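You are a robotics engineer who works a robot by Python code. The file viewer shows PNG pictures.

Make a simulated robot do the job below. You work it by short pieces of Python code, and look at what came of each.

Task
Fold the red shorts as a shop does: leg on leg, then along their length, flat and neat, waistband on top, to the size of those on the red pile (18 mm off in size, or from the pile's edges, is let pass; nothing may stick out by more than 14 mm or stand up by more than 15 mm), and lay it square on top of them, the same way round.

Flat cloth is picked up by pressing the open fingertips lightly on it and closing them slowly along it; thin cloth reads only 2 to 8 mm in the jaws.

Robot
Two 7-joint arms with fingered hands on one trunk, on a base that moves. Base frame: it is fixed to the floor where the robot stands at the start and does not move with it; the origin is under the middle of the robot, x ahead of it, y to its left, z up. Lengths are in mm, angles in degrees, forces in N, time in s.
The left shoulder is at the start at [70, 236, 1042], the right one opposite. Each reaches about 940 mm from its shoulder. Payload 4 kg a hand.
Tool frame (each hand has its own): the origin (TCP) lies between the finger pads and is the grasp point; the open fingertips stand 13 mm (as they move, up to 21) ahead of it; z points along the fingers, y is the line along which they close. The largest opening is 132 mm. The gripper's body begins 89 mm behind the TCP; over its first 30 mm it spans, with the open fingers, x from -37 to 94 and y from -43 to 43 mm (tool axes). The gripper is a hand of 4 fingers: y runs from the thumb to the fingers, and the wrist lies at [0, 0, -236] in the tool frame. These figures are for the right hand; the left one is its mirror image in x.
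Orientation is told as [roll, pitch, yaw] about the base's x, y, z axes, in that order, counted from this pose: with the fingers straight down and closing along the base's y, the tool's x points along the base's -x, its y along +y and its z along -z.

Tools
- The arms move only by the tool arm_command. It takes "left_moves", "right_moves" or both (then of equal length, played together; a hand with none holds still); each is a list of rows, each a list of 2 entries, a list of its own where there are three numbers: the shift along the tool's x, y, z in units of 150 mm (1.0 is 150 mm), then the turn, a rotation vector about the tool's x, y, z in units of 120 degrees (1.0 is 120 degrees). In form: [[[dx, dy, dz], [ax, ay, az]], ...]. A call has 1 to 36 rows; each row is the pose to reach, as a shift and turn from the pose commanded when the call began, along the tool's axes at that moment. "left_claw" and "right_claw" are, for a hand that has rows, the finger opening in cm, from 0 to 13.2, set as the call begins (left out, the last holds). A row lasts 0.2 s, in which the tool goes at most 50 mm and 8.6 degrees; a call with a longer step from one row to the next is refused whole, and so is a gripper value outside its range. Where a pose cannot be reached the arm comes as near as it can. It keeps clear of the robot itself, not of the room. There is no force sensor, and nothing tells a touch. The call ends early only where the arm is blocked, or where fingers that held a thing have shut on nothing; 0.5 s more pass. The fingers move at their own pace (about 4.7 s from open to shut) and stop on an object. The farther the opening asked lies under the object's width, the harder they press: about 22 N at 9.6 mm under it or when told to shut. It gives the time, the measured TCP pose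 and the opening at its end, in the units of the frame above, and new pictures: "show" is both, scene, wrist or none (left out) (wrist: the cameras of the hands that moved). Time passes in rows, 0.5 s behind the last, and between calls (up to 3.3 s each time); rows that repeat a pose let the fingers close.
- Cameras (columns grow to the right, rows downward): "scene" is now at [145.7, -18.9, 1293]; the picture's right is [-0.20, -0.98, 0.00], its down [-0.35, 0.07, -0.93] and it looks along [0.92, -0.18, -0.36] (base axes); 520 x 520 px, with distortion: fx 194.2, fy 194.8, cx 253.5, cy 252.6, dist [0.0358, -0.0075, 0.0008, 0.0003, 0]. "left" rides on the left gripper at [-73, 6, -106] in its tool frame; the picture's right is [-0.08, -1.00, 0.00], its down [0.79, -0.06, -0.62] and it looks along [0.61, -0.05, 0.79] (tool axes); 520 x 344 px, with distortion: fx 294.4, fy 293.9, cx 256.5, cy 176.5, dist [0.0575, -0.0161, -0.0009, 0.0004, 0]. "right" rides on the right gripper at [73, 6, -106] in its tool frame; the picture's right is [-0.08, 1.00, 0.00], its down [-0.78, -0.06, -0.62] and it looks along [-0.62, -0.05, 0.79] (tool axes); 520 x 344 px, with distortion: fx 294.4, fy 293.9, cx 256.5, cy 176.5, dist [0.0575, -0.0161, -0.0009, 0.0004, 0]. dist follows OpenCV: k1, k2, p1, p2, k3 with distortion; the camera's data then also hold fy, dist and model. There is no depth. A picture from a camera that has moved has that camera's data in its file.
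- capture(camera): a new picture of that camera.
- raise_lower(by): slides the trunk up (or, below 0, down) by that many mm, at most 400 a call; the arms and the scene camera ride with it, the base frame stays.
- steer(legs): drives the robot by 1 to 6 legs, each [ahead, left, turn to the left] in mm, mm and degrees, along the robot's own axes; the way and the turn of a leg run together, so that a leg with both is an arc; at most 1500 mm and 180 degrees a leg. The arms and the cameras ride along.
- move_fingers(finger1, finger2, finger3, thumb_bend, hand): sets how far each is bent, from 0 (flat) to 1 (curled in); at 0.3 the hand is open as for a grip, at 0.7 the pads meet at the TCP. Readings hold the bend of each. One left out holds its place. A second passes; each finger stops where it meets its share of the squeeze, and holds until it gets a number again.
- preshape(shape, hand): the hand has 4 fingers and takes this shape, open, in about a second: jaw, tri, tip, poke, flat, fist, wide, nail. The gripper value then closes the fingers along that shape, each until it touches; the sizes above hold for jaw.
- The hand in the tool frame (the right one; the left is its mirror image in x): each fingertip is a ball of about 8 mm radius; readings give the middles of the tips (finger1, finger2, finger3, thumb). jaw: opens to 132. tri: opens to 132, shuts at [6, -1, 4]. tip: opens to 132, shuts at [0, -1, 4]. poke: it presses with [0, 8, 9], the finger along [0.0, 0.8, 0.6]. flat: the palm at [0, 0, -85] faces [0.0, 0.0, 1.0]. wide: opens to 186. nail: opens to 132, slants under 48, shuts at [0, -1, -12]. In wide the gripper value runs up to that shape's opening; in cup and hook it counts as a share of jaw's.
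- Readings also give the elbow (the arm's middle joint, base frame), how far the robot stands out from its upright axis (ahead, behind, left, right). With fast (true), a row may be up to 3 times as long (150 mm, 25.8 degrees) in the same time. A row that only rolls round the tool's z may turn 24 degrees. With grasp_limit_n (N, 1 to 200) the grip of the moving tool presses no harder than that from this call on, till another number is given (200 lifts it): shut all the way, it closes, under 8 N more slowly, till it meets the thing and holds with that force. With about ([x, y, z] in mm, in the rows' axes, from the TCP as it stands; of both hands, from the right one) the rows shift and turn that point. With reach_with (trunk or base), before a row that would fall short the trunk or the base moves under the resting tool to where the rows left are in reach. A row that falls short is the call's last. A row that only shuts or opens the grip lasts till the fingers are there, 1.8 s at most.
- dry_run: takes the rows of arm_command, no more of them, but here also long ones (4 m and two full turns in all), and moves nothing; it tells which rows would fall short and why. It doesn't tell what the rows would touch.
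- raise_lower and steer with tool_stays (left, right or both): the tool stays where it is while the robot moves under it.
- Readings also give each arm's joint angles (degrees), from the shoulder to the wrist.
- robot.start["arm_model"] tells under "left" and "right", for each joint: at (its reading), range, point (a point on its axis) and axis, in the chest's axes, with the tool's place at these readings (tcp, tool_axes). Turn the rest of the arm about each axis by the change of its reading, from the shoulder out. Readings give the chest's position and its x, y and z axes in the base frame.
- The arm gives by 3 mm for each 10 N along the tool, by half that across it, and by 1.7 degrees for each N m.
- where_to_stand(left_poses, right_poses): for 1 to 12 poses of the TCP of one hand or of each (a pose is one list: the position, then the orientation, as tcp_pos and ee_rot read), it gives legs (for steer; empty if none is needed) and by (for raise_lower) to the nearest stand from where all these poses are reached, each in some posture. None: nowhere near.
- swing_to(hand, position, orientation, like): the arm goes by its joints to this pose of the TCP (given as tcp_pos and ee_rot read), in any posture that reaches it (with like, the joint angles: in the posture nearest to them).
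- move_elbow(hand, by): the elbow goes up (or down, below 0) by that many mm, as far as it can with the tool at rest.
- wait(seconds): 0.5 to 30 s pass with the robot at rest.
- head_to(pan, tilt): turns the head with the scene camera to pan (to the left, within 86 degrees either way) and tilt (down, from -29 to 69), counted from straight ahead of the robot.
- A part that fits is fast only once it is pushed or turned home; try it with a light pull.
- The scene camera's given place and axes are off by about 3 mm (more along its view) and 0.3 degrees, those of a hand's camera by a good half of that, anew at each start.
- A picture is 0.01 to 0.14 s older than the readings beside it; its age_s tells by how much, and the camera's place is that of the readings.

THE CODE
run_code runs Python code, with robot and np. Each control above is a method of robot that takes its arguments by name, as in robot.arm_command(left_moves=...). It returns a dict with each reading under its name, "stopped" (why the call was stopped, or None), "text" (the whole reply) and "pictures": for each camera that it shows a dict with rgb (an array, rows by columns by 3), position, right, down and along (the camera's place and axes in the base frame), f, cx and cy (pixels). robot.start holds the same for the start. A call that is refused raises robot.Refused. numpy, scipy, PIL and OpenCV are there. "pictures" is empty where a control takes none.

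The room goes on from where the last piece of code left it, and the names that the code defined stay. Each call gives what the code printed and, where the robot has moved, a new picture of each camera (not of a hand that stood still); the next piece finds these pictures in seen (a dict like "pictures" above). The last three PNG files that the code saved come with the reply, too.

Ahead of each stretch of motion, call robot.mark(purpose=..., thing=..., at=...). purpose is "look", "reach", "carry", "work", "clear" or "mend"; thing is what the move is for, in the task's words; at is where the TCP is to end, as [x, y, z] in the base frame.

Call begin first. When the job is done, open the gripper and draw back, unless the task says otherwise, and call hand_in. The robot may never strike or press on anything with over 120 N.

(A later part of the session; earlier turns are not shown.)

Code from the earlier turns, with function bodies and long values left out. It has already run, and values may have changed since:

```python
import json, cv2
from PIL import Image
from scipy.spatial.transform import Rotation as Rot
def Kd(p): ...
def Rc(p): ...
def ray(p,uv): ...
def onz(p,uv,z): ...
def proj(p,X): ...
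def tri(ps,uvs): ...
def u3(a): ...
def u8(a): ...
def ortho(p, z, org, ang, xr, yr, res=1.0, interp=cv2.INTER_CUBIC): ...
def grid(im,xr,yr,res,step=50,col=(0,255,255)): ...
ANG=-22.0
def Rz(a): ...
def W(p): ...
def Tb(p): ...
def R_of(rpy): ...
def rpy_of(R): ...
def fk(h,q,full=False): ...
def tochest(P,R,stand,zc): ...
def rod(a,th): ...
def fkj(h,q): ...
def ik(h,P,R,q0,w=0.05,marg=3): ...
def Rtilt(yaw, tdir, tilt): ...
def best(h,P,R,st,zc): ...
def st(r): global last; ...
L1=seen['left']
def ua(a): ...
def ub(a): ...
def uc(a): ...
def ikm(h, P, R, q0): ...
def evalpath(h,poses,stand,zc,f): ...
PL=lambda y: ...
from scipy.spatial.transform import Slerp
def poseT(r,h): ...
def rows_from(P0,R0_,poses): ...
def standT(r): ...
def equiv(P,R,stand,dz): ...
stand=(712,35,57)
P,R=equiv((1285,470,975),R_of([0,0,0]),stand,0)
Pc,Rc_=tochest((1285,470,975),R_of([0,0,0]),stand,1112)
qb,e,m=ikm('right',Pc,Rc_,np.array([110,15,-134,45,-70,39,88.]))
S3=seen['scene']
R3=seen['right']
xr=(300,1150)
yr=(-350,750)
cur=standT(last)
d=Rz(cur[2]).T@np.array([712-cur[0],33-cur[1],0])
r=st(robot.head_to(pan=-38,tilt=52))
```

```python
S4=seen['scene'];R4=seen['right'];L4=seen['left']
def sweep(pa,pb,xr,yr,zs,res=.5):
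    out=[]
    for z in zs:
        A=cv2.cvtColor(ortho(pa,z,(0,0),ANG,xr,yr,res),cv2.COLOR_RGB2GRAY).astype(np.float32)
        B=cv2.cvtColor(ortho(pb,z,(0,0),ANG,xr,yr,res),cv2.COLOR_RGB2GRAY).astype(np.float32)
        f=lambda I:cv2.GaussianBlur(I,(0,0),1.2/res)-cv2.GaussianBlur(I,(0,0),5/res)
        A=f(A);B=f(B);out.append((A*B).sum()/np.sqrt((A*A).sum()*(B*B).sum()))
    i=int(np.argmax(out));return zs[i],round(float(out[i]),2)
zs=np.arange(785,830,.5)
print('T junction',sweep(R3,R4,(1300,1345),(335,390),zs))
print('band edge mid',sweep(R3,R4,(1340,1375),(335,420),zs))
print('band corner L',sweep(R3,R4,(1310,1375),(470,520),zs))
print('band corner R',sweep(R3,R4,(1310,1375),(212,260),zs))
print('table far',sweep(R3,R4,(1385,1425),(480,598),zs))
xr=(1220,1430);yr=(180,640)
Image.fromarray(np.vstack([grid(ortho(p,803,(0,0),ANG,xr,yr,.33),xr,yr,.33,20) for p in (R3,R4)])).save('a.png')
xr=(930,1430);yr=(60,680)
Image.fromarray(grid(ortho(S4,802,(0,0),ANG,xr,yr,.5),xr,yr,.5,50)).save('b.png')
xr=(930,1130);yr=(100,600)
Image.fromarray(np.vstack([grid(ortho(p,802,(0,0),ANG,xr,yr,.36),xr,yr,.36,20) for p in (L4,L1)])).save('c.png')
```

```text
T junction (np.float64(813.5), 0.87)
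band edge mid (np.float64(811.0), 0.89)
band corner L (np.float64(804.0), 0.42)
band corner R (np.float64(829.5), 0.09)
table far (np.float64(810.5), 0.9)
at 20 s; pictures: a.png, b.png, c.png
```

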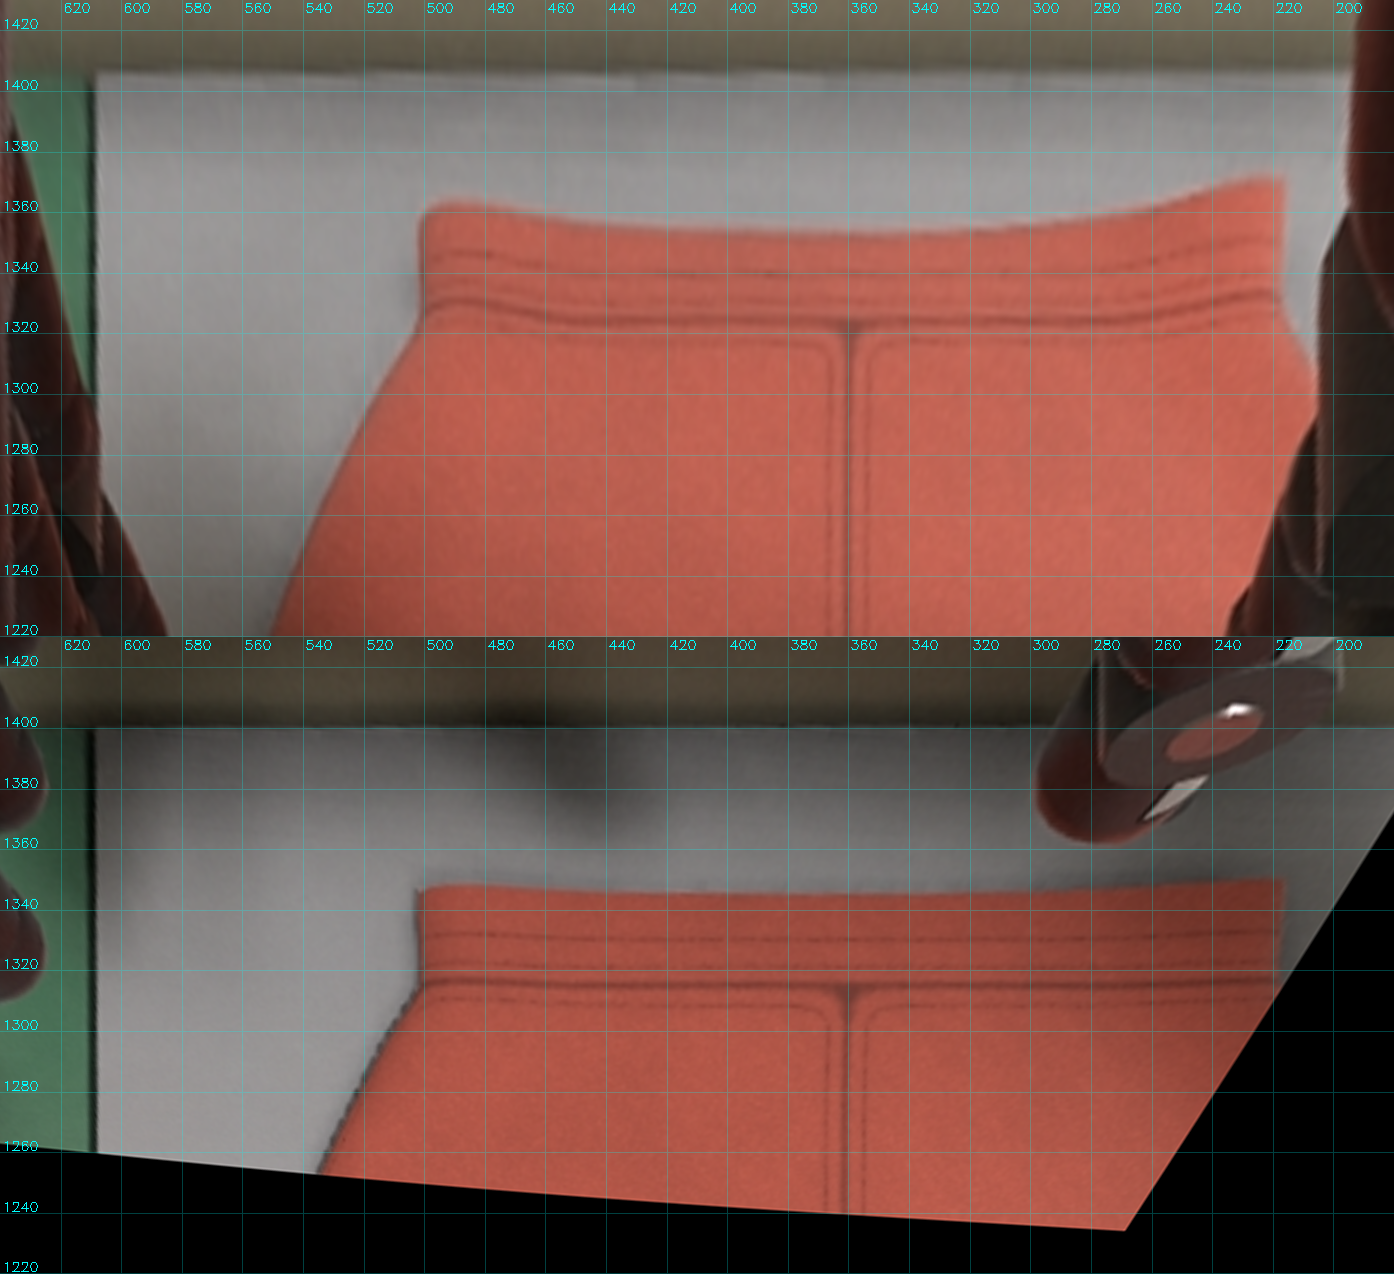

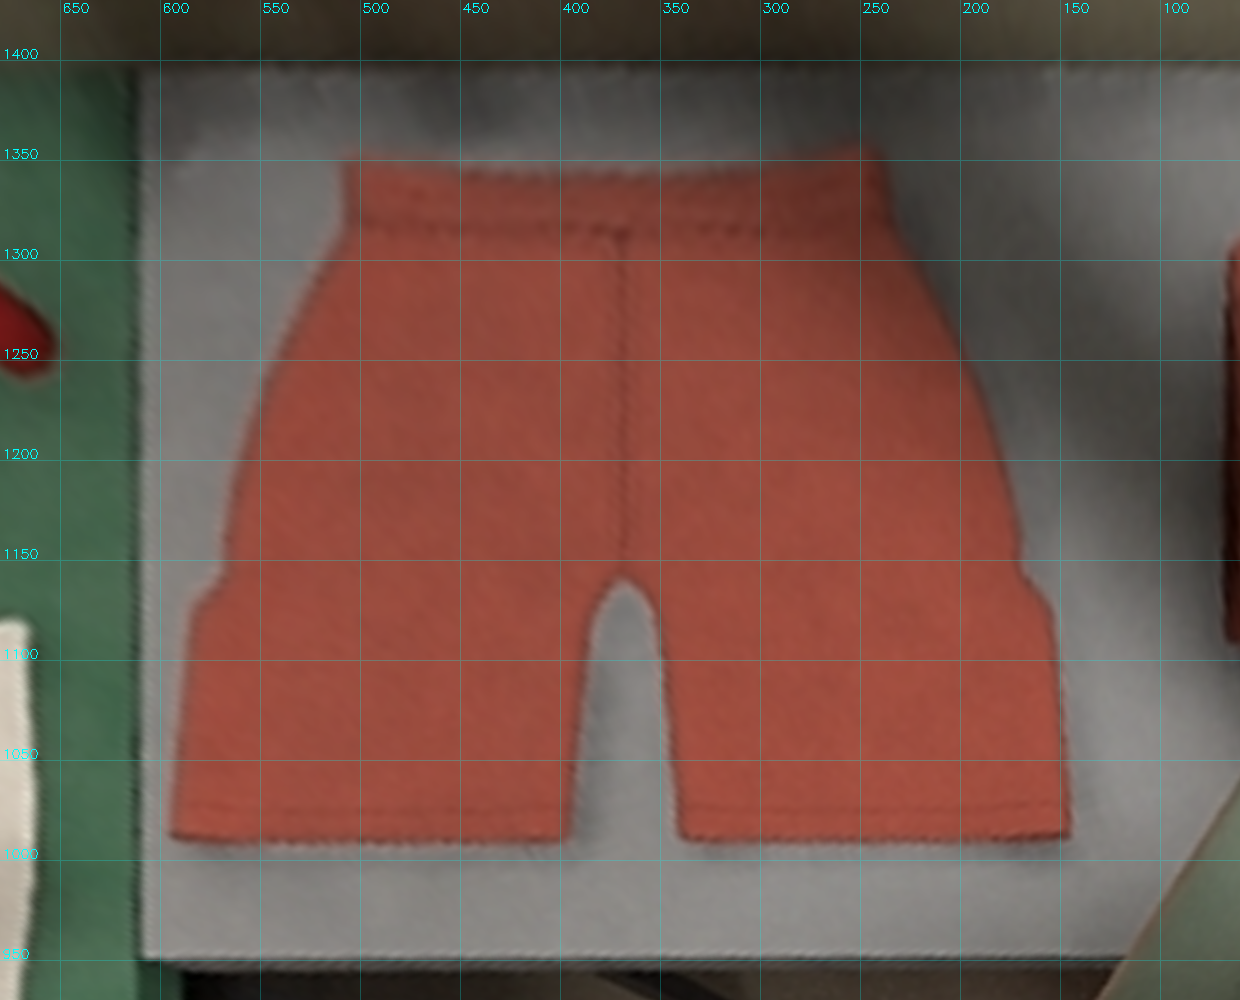

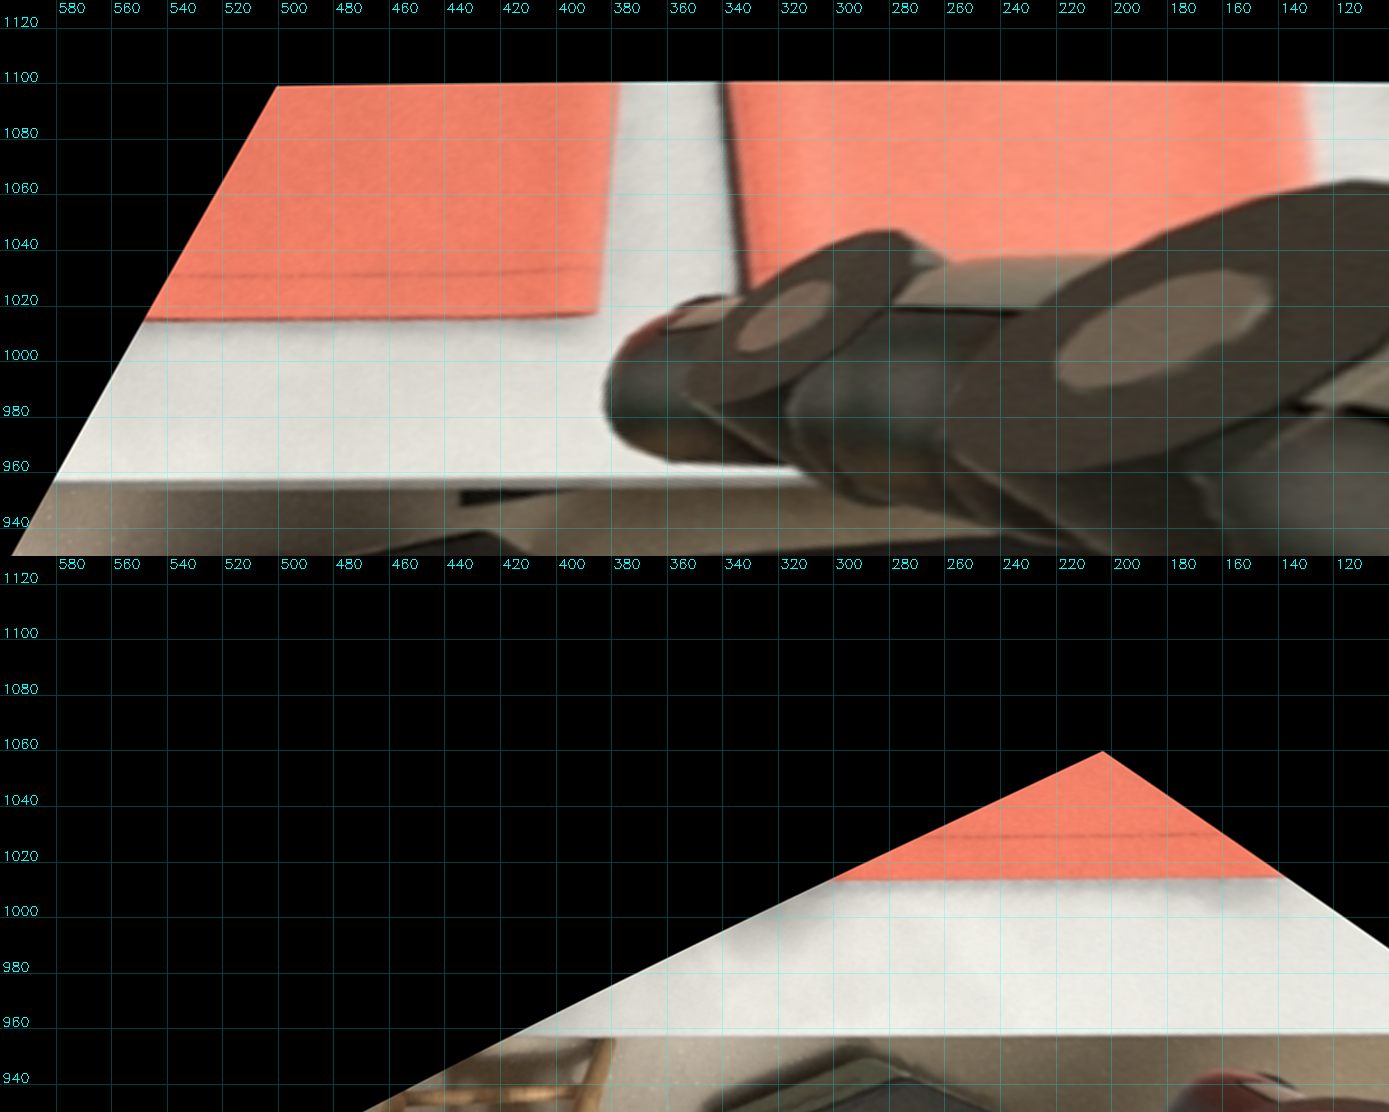

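```python
CMD={h:poseT(last,h) for h in ('left','right')}
def ease(n,kind='io'):
    u=np.arange(1,n+1)/n
    return {'io':(1-np.cos(np.pi*u))/2,'lin':u,'o':np.sin(np.pi*u/2),'i':1-np.cos(np.pi*u/2)}[kind]
def seg(A,B,us):
    sl=Slerp([0,1],Rot.from_matrix([A[1],B[1]]))
    return [(np.array(A[0],float)+(np.array(B[0],float)-A[0])*u,sl(min(max(u,0),1)).as_matrix()) for u in us]
def dry(**kw):
    a={h+'_moves':rows_from(*CMD[h],p) for h,p in kw.items()}
    print(robot.dry_run(**a)['text'])
def go(left=None,right=None,lc=None,rc=None,show='none',**kw):
    a={}
    if left is not None:
        a['left_moves']=rows_from(*CMD['left'],left)
        if lc is not None:a['left_claw']=lc
    if right is not None:
        a['right_moves']=rows_from(*CMD['right'],right)
        if rc is not None:a['right_claw']=rc
    if show!='none':a['show']=show
    r=robot.arm_command(**a,**kw);st(r)
    for h,p in (('left',left),('right',right)):
        if p is not None:
            CMD[h]=(np.array(p[-1][0],float),p[-1][1])
            print('   ',h,'meas-cmd',poseT(r,h)[0]-CMD[h][0],'tips',np.array(r[h+'_fingertips']).tolist())
    if r['stopped']:print(r['text'])
    return r
Y=lambda y:R_of([0,0,y])
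Lp=[((1040,567,880),Y(120)),((1040,567,860),Y(180)),((1040,567,824),Y(180)),((1040,460,915),Y(180)),((1040,360,1000),Y(180)),((1040,270,920),Y(180)),((1040,175,835),Y(180))]
Rp=[((1318,479,880),Y(0)),((1318,479,860),Y(0)),((1318,479,824),Y(0)),((1318,420,875),Y(0)),((1318,360,920),Y(0)),((1318,310,880),Y(0)),((1318,262,835),Y(0))]
dry(left=Lp,right=Rp)
for tl in (10,20):
    Lp[-1]=((1040,175,835),Rtilt(180,-90,tl));dry(left=Lp,right=Rp)
for h,p in (('left',Lp),('right',Rp)):
    q=np.array(last[h+'_joint angles'])
    for P,R in p:
        Pc,Rc_=tochest(P,R,standT(last),1112);q,e,m=ikm(h,Pc,Rc_,q);print(h,P,q,round(e),round(m))
```

```text
every row is in reach
left fingertips at the last pose, as now bent (base frame): [[980.0, -288.0, 830.0], [1001.0, -297.0, 831.0], [1022.0, -305.0, 831.0], [1057.0, -158.0, 832.0]]
right fingertips at the last pose, as now bent (base frame): [[1327.0, -174.0, 830.0], [1348.0, -182.0, 830.0], [1369.0, -191.0, 830.0], [1292.0, -320.0, 831.0]]
every row is in reach
left fingertips at the last pose, as now bent (base frame): [[980.0, -288.0, 843.0], [1001.0, -296.0, 843.0], [1023.0, -305.0, 843.0], [1057.0, -159.0, 818.0]]
right fingertips at the last pose, as now bent (base frame): [[1327.0, -174.0, 830.0], [1348.0, -182.0, 830.0], [1369.0, -191.0, 830.0], [1292.0, -320.0, 831.0]]
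every row is in reach
left fingertips at the last pose, as now bent (base frame): [[981.0, -285.0, 856.0], [1002.0, -294.0, 856.0], [1023.0, -303.0, 856.0], [1055.0, -163.0, 806.0]]
right fingertips at the last pose, as now bent (base frame): [[1327.0, -174.0, 830.0], [1348.0, -182.0, 830.0], [1369.0, -191.0, 830.0], [1292.0, -320.0, 831.0]]
left (1040, 567, 880) [ 115.7   -2.7 -128.5   63.5  -65.    40.3  -50.6] 0 18
left (1040, 567, 860) [ 113.2   -2.2 -127.4   63.4  -65.2   37.6    9.3] 0 19
left (1040, 567, 824) [ 108.9   -1.8 -126.4   62.8  -64.8   33.4    9.1] 0 19
left (1040, 460, 915) [ 125.5   -2.4 -122.5   83.3  -60.1   39.2   28.9] 0 21
left (1040, 360, 1000) [ 139.1   -5.6 -115.6   90.5  -57.6   48.7   42.2] 0 17
left (1040, 270, 920) [ 129.7  -10.7 -106.7   98.3  -59.    35.1   56.1] 0 12
left (1040, 175, 835) [ 106.1   -9.  -101.9   98.9  -56.1   25.5   57.1] 0 14
right (1318, 479, 880) [ 107.8    8.5 -139.1   37.6  -74.8   47.1   84.6] 0 8
right (1318, 479, 860) [ 106.1    9.5 -137.3   38.7  -73.4   44.4   85.9] 0 10
right (1318, 479, 824) [ 102.9   10.6 -135.3   39.5  -70.7   40.8   87.8] 0 12
right (1318, 420, 875) [ 115.5   23.7 -133.6   64.6  -70.3   34.8   94.8] 0 13
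right (1318, 360, 920) [ 125.8   32.9 -134.8   79.2  -72.9   33.3   96.4] 0 11
right (1318, 310, 880) [ 125.5   42.8 -133.8   90.6  -71.9   25.2   98.8] 0 12
right (1318, 262, 835) [ 122.5   52.3 -132.2   98.6  -72.1   16.9   98.6] 0 12
at 20 s; pictures: scene
```

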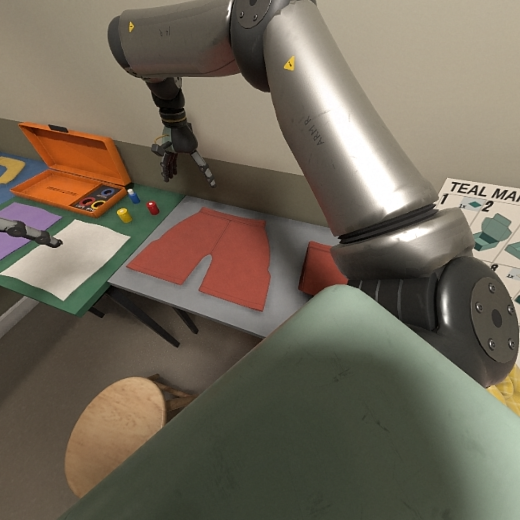

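```python
def trap(n,k=3):
    v=np.minimum(np.minimum(np.arange(1,n+1),np.arange(n,0,-1))/ (k+.0),1);return np.cumsum(v)/v.sum()
robot.mark(purpose='reach',thing='red shorts',at=W([1040,567,862]).tolist())
u=trap(18)
r=go(left=seg(CMD['left'],((1040,567,865),Y(180)),u),right=seg(CMD['right'],((1318,479,865),Y(0)),u),lc=5.0,rc=5.0)
```

```text
t 24.2 stopped None base [676.1, -241.3, 34.9] [717.3  29.5] chest z 1112.9
  left T [1039.5  565.9  866.5] rpyT [   0.1   -0.1 -179.9] open 50.5 q [112, 0, -121, 64, -72, 33, 7]
  right T [1318.7  478.4  864.6] rpyT [-0.2  0.3  0.1] open 49.0 q [110, 12, -139, 47, -70, 44, 91]
    left meas-cmd [-0.5 -1.1  1.5] tips [[-23.0, 33.6, 5.1], [0.0, 32.7, 5.5], [23.5, 32.7, 4.4], [0.4, -33.8, 3.0]]
    right meas-cmd [ 0.7 -0.6 -0.4] tips [[23.0, 33.8, 6.3], [-0.2, 33.1, 5.9], [-22.2, 33.2, 5.8], [-0.9, -34.3, 4.0]]
at 24 s; pictures: scene, right, left
```

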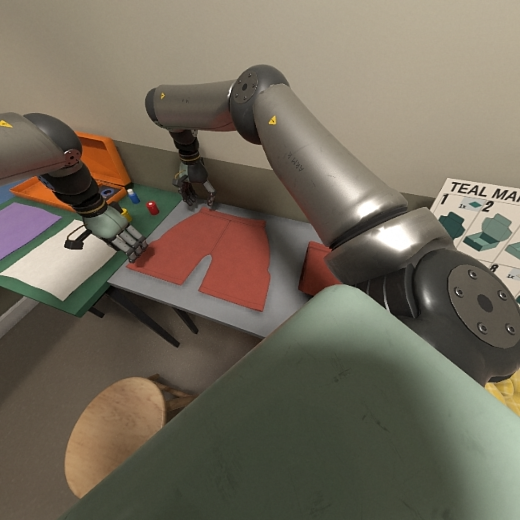

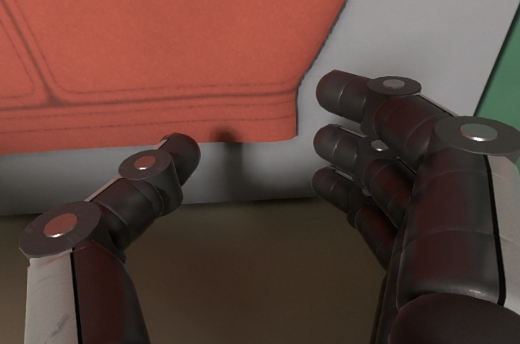

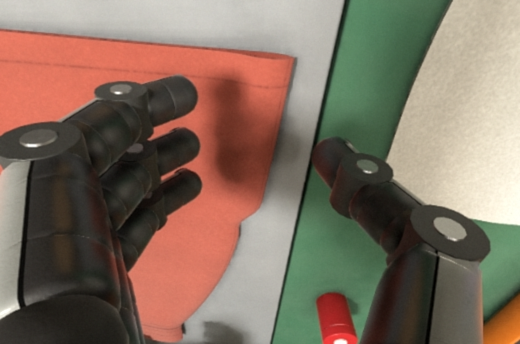

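```python
S5=seen['scene'];R5=seen['right'];L5=seen['left']
zs=np.arange(790,830,.5)
print('T junction R3-R5',sweep(R3,R5,(1295,1335),(335,390),zs),'R4-R5',sweep(R4,R5,(1295,1335),(335,390),zs))
print('far edge',sweep(R3,R5,(1385,1415),(450,500),zs),sweep(R4,R5,(1385,1415),(450,500),zs))
print('hem L4-L5',sweep(L4,L5,(1000,1034),(420,500),zs))
xr=(1230,1420);yr=(330,640)
Image.fromarray(np.vstack([grid(ortho(p,810,(0,0),ANG,xr,yr,.25),xr,yr,.25,20) for p in (R4,R5)])).save('a.png')
xr=(960,1380);yr=(380,680)
Image.fromarray(grid(ortho(L5,808,(0,0),ANG,xr,yr,.3),xr,yr,.3,20)).save('b.png')
def edge_line(p,z,xr,yr,axis):
    I=ortho(p,z,(0,0),ANG,xr,yr,.25).astype(float).sum(2)
    pr=I.mean(axis=axis);i=np.argmin(cv2.GaussianBlur(pr[:,None],(0,0),2)[:,0]);return (yr[1] if axis==0 else xr[1])-i*.25
for z in (802,806,810,814):
    print(z,'table gap t:',[edge_line(p,z,x,(595,625),0) for p,x in ((R3,(1340,1380)),(R4,(1290,1370)),(R5,(1290,1305)),(L5,(980,1040)),(L5,(1180,1280)))])
```

```text
T junction R3-R5 (np.float64(814.5), 0.21) R4-R5 (np.float64(804.0), 0.74)
far edge (np.float64(822.5), 0.86) (np.float64(799.0), 0.86)
hem L4-L5 (np.float64(820.0), 0.28)
802 table gap t: [np.float64(610.75), np.float64(610.25), np.float64(625.0), np.float64(606.5), np.float64(608.25)]
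806 table gap t: [np.float64(608.25), np.float64(608.25), np.float64(625.0), np.float64(605.5), np.float64(607.25)]
810 table gap t: [np.float64(605.75), np.float64(606.5), np.float64(625.0), np.float64(604.25), np.float64(606.25)]
814 table gap t: [np.float64(603.25), np.float64(604.5), np.float64(625.0), np.float64(603.25), np.float64(605.0)]
at 24 s; pictures: a.png, b.png
```

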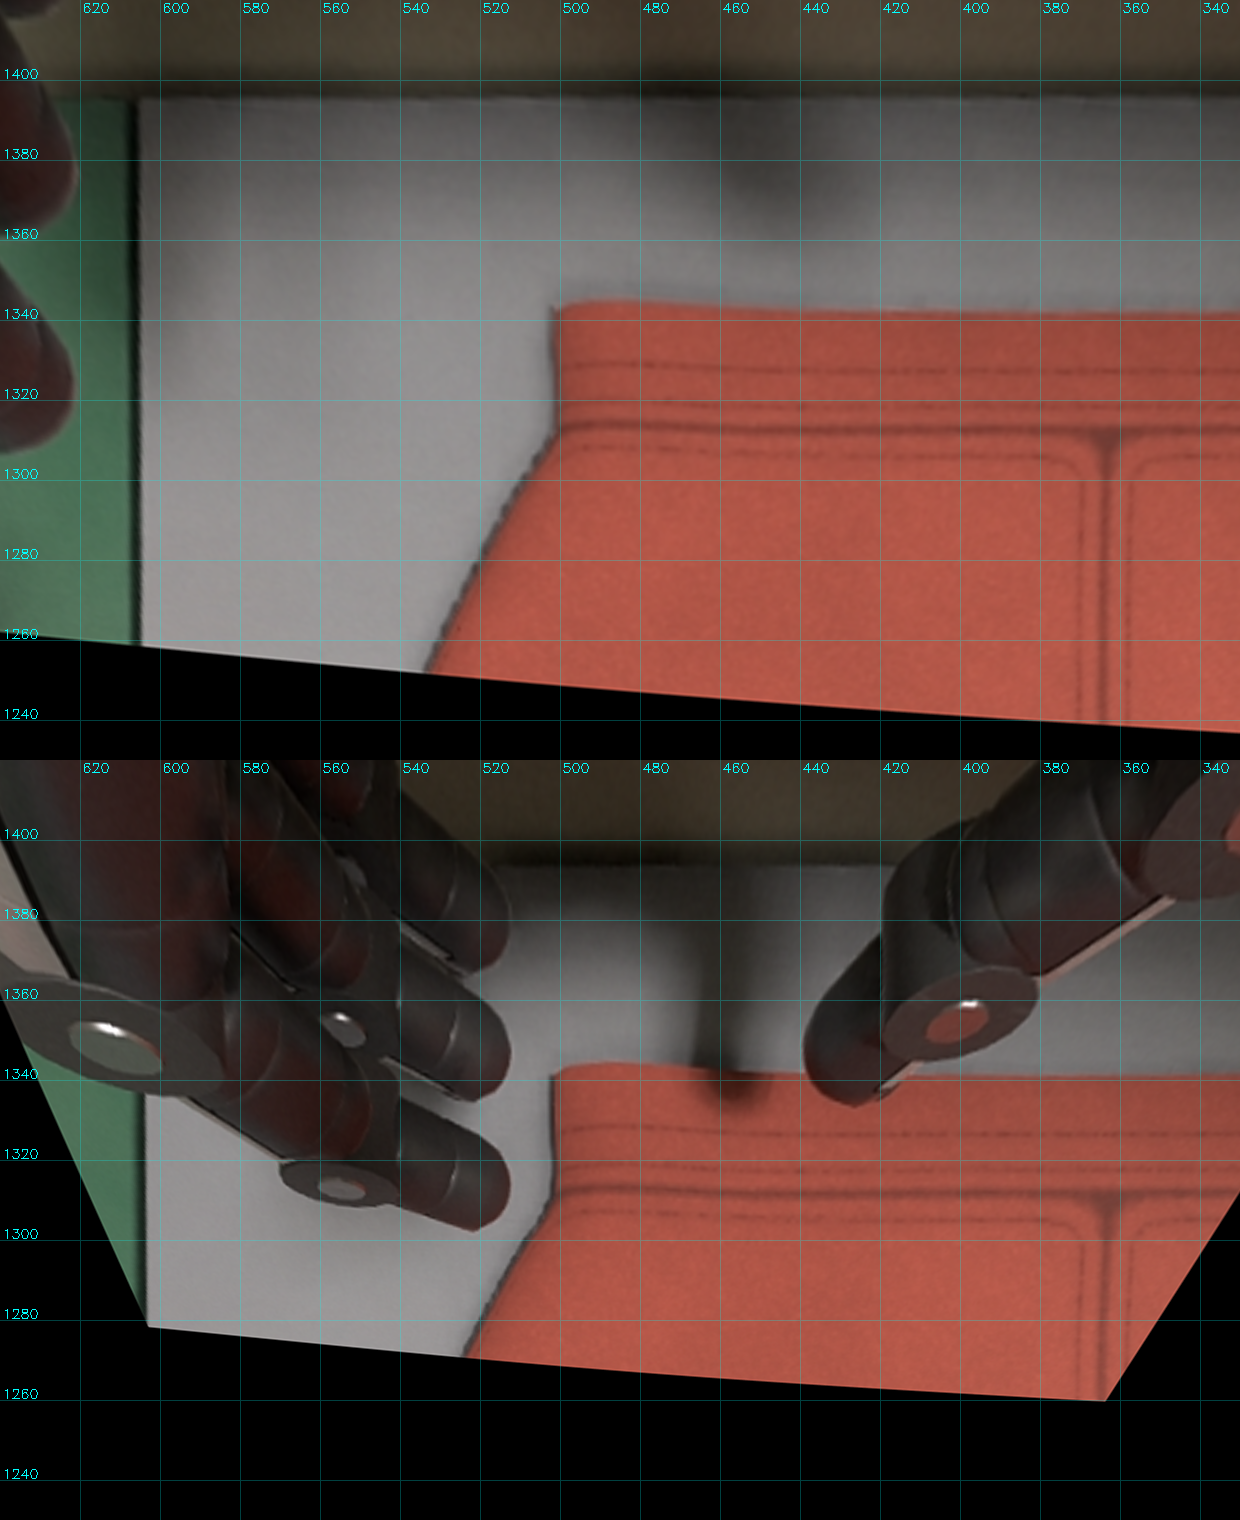

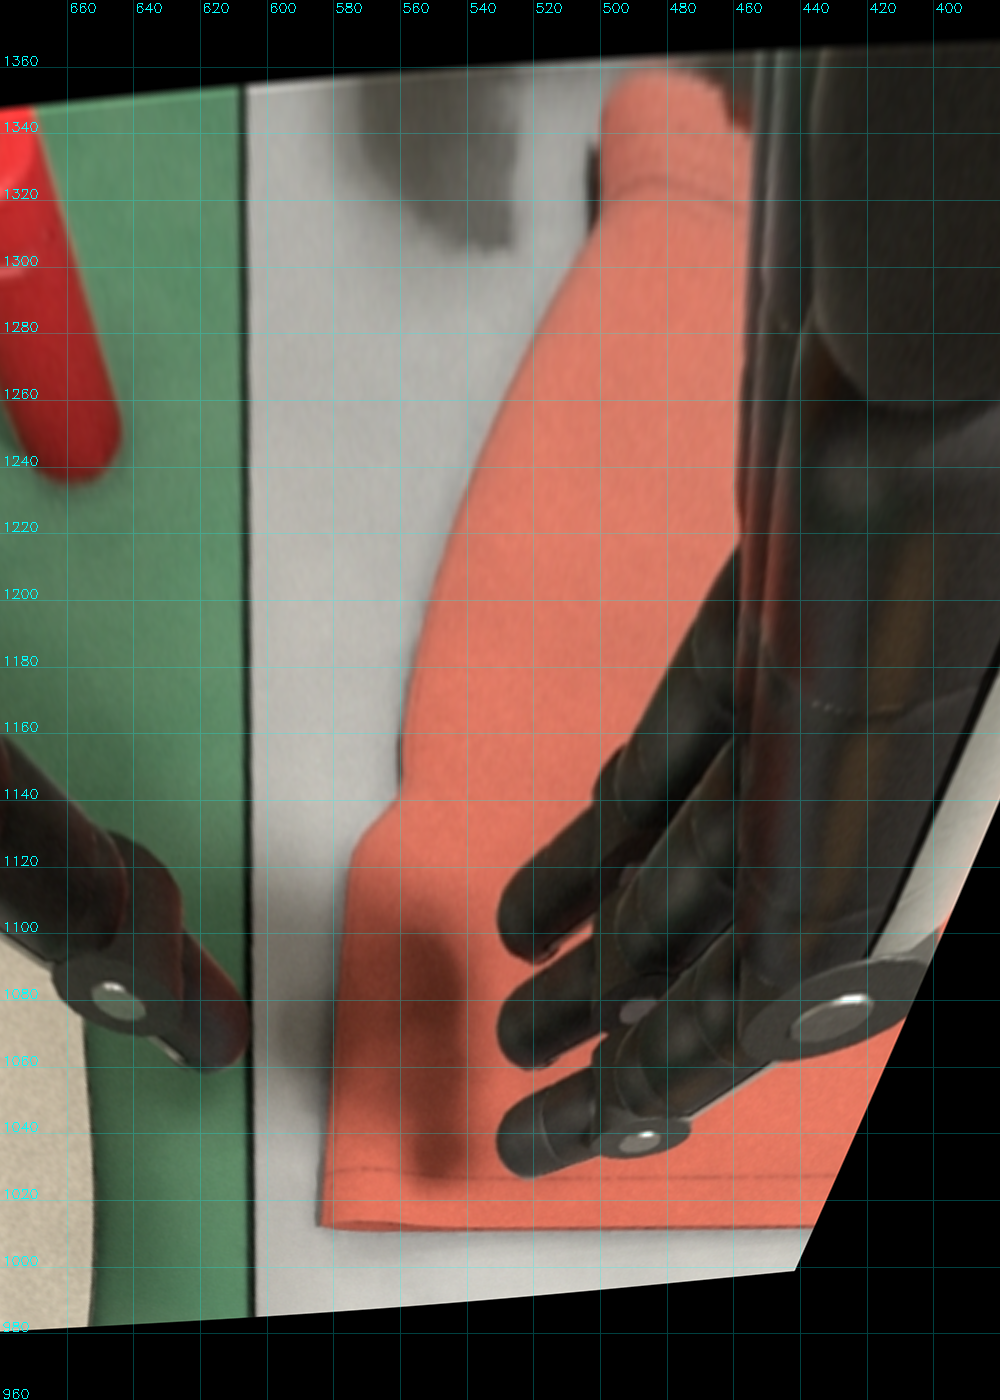

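```python
robot.mark(purpose='reach',thing='red shorts',at=W([1040,561,820]).tolist())
u=ease(7,'io')**.8
r=go(left=seg(CMD['left'],((1040,561.5,819),Y(180)),u),right=seg(CMD['right'],((1317,480,821),Y(0)),u))
print(r['left_bend'],r['right_bend'])
```

```text
t 26.0 stopped None base [676.1, -241.3, 34.9] [717.3  29.5] chest z 1112.5
  left T [1039.8  560.7  819.9] rpyT [   0.2   -0.1 -179.9] open 50.5 q [108, 0, -121, 65, -69, 28, 9]
  right T [1317.7  480.5  821.2] rpyT [-0.3  0.3  0.2] open 49.0 q [105, 13, -135, 45, -70, 39, 90]
    left meas-cmd [-0.2 -0.8  0.9] tips [[-23.0, 33.6, 5.1], [0.0, 32.7, 5.5], [23.5, 32.7, 4.4], [0.4, -33.8, 3.0]]
    right meas-cmd [0.7 0.5 0.2] tips [[23.0, 33.8, 6.3], [-0.2, 33.1, 5.9], [-22.2, 33.2, 5.8], [-0.9, -34.3, 4.0]]
[0.55, 0.55, 0.55, 0.55] [0.55, 0.55, 0.55, 0.55]
at 26 s; pictures: scene, right, left
```

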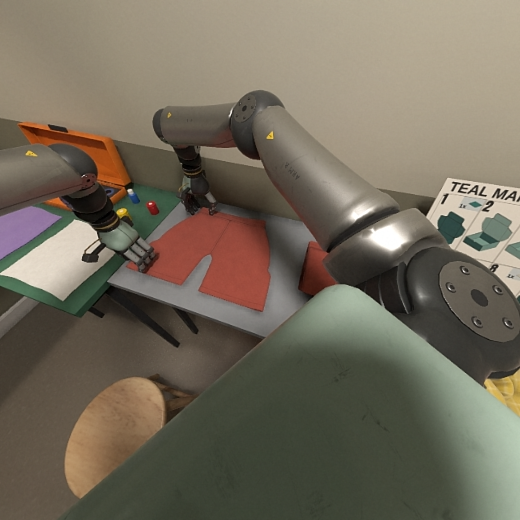

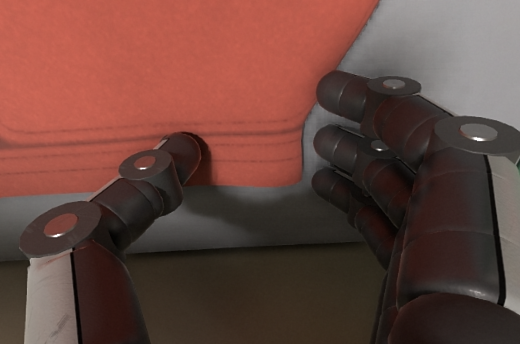

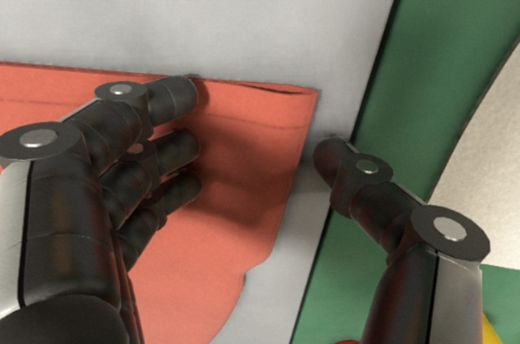

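```python
S6=seen['scene'];R6=seen['right'];L6=seen['left']
def feat_z(pa,pb,mask_fn,win=21):
    A=cv2.cvtColor(ortho(pa,805,(0,0),ANG,*mask_fn,.25),cv2.COLOR_RGB2GRAY).astype(np.float32)
    B=cv2.cvtColor(ortho(pb,805,(0,0),ANG,*mask_fn,.25),cv2.COLOR_RGB2GRAY).astype(np.float32)
    return A,B
def prof(p,z,xr,yr,axis,mode):
    I=ortho(p,z,(0,0),ANG,xr,yr,.2).astype(float)
    I=I.sum(2) if mode!='red' else I[...,0]/(I.sum(2)+1)
    pr=cv2.GaussianBlur(I.mean(axis=axis)[:,None],(0,0),3)[:,0]
    if mode=='min': i=np.argmin(pr)
    else: i=np.argmax(np.abs(np.gradient(pr)))
    return round((yr[1] if axis==0 else xr[1])-i*.2,1)
for z in (800,804,808):
    print(z,'R far edge',[prof(p,z,(1385,1410),(462,492),1,'grad') for p in (R4,R5,R6)],'R band seam',[prof(p,z,(1308,1320),(400,425),1,'min') for p in (R4,R5,R6)],'R band edge',[prof(p,z,(1335,1355),(465,475),1,'red') for p in (R4,R5,R6)])
    print(z,'L gap',[prof(p,z,(990,1015),(595,625),0,'min') for p in (L5,L6)],[prof(p,z,(1200,1230),(595,625),0,'min') for p in (L5,L6)],'L hem',[prof(p,z,(1003,1020),(470,495),1,'red') for p in (L5,L6)],'L step',[prof(p,z,(1120,1155),(565,569),1,'red') for p in (L5,L6)])
Image.fromarray(np.vstack([R6['rgb'][40:260,120:420],L6['rgb'][40:260,100:400]])).resize((1200,1760),Image.LANCZOS).save('a.png')
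```

```text
800 R far edge [np.float64(1402.4), np.float64(1402.6), np.float64(1404.4)] R band seam [np.float64(1316.4), np.float64(1315.8), np.float64(1317.2)] R band edge [np.float64(1348.8), np.float64(1349.8), np.float64(1351.2)]
800 L gap [np.float64(607.0), np.float64(607.6)] [np.float64(608.8), np.float64(609.4)] L hem [np.float64(1013.4), np.float64(1013.6)] L step [np.float64(1142.2), np.float64(1145.2)]
804 R far edge [np.float64(1399.6), np.float64(1399.0), np.float64(1399.4)] R band seam [np.float64(1314.8), np.float64(1314.2), np.float64(1315.0)] R band edge [np.float64(1347.0), np.float64(1347.6), np.float64(1347.8)]
804 L gap [np.float64(605.8), np.float64(606.0)] [np.float64(607.6), np.float64(607.8)] L hem [np.float64(1012.4), np.float64(1012.2)] L step [np.float64(1138.0), np.float64(1139.4)]
808 R far edge [np.float64(1397.0), np.float64(1395.4), np.float64(1394.4)] R band seam [np.float64(1313.4), np.float64(1312.6), np.float64(1312.8)] R band edge [np.float64(1345.0), np.float64(1345.2), np.float64(1344.4)]
808 L gap [np.float64(604.8), np.float64(604.4)] [np.float64(606.6), np.float64(606.2)] L hem [np.float64(1011.2), np.float64(1010.6)] L step [np.float64(1133.8), np.float64(1133.2)]
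at 26 s; pictures: a.png
```

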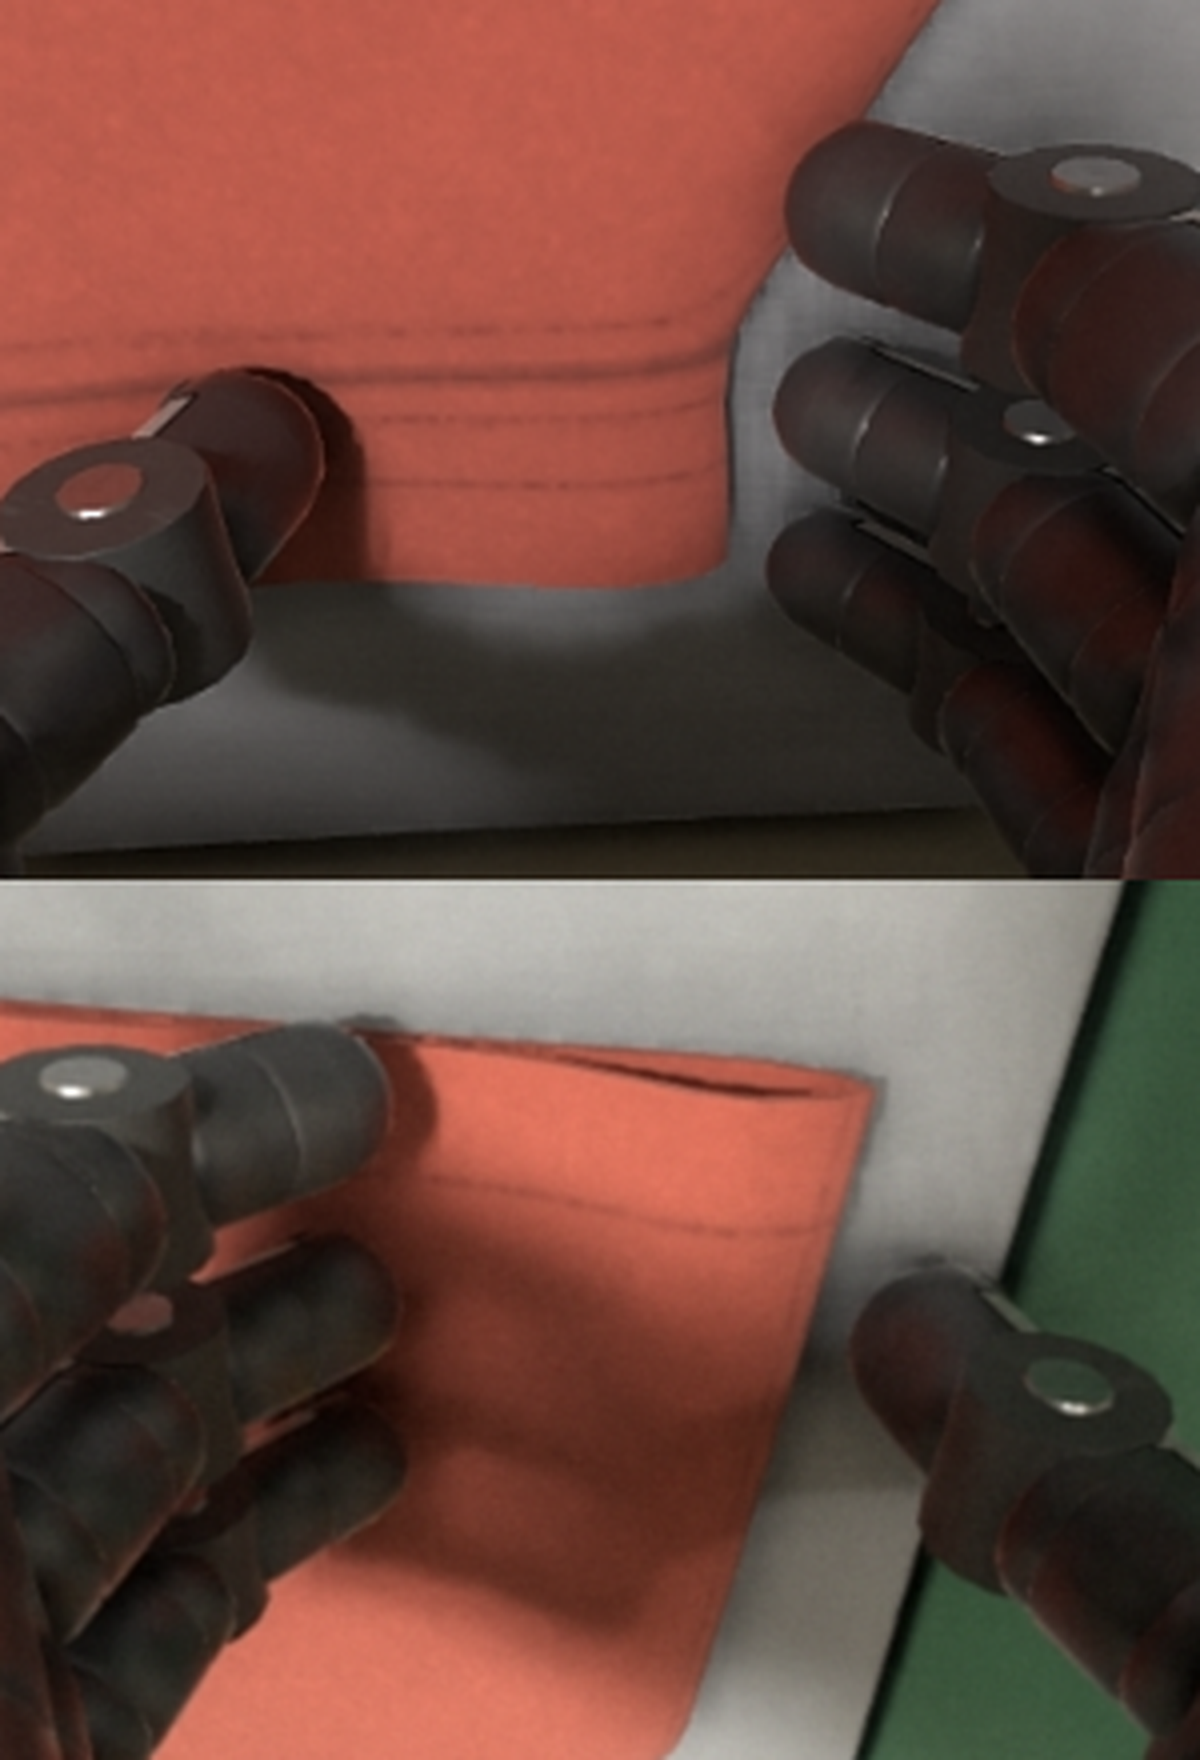

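```python
def Rn(a): return rod(np.array([1.,0,0]),np.radians(a))
def Rt(a): return rod(np.array([0,1.,0]),np.radians(a))
u=[.5,.85,1]
r=go(left=seg(CMD['left'],((1040,561.5,814.8),Rn(-2.2)@Y(180)),u),right=seg(CMD['right'],((1317,480,815.5),Rn(1.8)@Y(0)),u))
print(r['left_bend'],r['right_bend'])
```

```text
t 27.0 stopped None base [676.1, -241.3, 34.9] [717.3  29.5] chest z 1112.4
  left T [1039.   560.4  817.5] rpyT [   2.1   -0.1 -179.9] open 50.5 q [107, 0, -121, 63, -69, 31, 7]
  right T [1317.7  479.4  820.6] rpyT [ 1.2 -0.1 -0. ] open 49.3 q [105, 16, -132, 49, -68, 35, 92]
    left meas-cmd [-1.  -1.1  2.7] tips [[-23.0, 33.6, 5.1], [0.0, 32.7, 5.5], [23.5, 32.7, 4.4], [0.4, -33.8, 3.0]]
    right meas-cmd [ 0.7 -0.6  5.1] tips [[23.0, 33.8, 6.3], [-0.2, 33.1, 5.9], [-22.2, 33.2, 5.8], [-0.2, -34.2, 3.5]]
[0.55, 0.55, 0.55, 0.55] [0.55, 0.55, 0.55, 0.55]
at 27 s; pictures: scene
```

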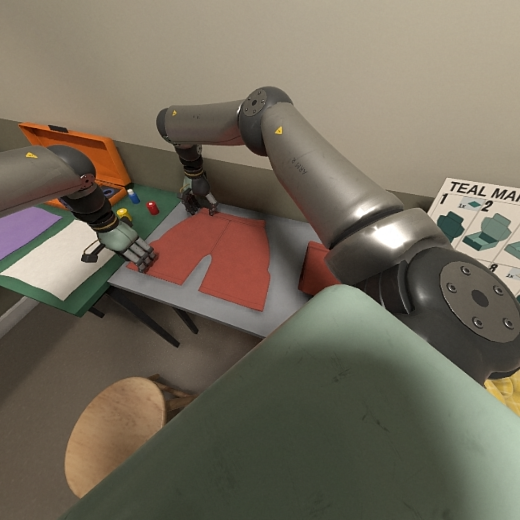

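```python
u=np.r_[1,np.ones(9)]
r=go(left=seg(CMD['left'],CMD['left'],u),right=seg(CMD['right'],((1317,480,817.5),Rn(1.8)@Y(0)),u),lc=0,rc=0)
print(r['left_bend'],r['right_bend'])
```

```text
t 29.5 stopped None base [676.1, -241.3, 34.9] [717.3  29.5] chest z 1112.3
  left T [1040.1  559.6  819.1] rpyT [  2.4   0.1 179.9] open 0.0 q [107, 0, -121, 63, -69, 31, 7]
  right T [1316.2  479.4  820.3] rpyT [1.5 0.1 0. ] open 1.6 q [105, 16, -132, 49, -68, 35, 92]
    left meas-cmd [ 0.1 -1.9  4.3] tips [[-23.4, 7.5, 6.6], [-0.5, 10.2, 7.7], [22.7, 8.1, 6.1], [-0.1, -10.2, 5.7]]
    right meas-cmd [-0.8 -0.6  2.8] tips [[23.6, -0.6, 4.4], [-0.3, 3.9, 5.7], [-23.5, -1.7, 3.7], [-0.5, -16.7, 3.2]]
[0.7, 0.68, 0.7, 0.7] [0.73, 0.71, 0.74, 0.65]
at 30 s; pictures: scene, right, left
```

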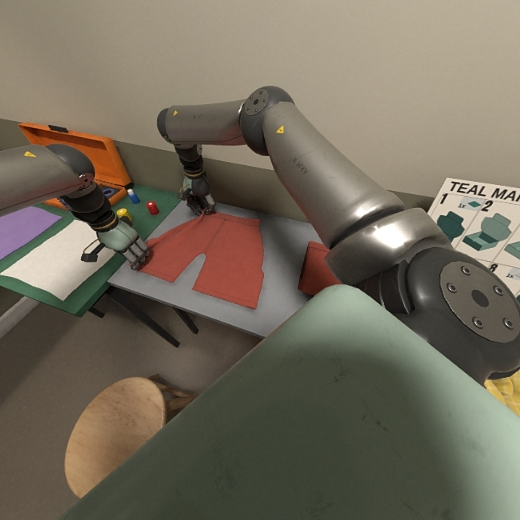

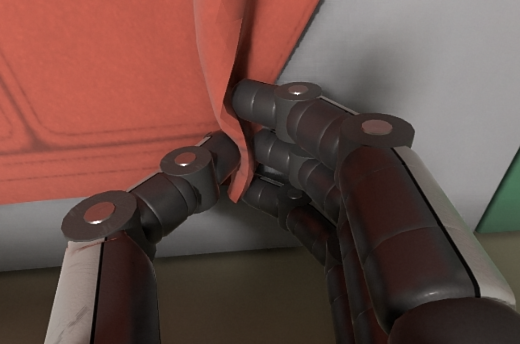

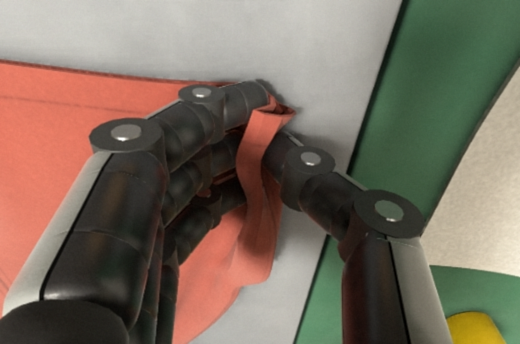

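```python
S7=seen['scene'];R7=seen['right'];L7=seen['left']
Image.fromarray(np.vstack([R7['rgb'][0:220,110:410],L7['rgb'][60:320,120:420]])).resize((1200,1920),Image.LANCZOS).save('a.png')
xr=(930,1430);yr=(60,680)
Image.fromarray(np.hstack([grid(ortho(p,807,(0,0),ANG,xr,yr,.7),xr,yr,.7,50) for p in (S4,S7)])).save('b.png')
xr=(1230,1420);yr=(330,640)
Image.fromarray(np.vstack([grid(ortho(p,807,(0,0),ANG,xr,yr,.25),xr,yr,.25,20) for p in (R6,R7)])).save('c.png')
```

```text
at 30 s; pictures: a.png, b.png, c.png
```

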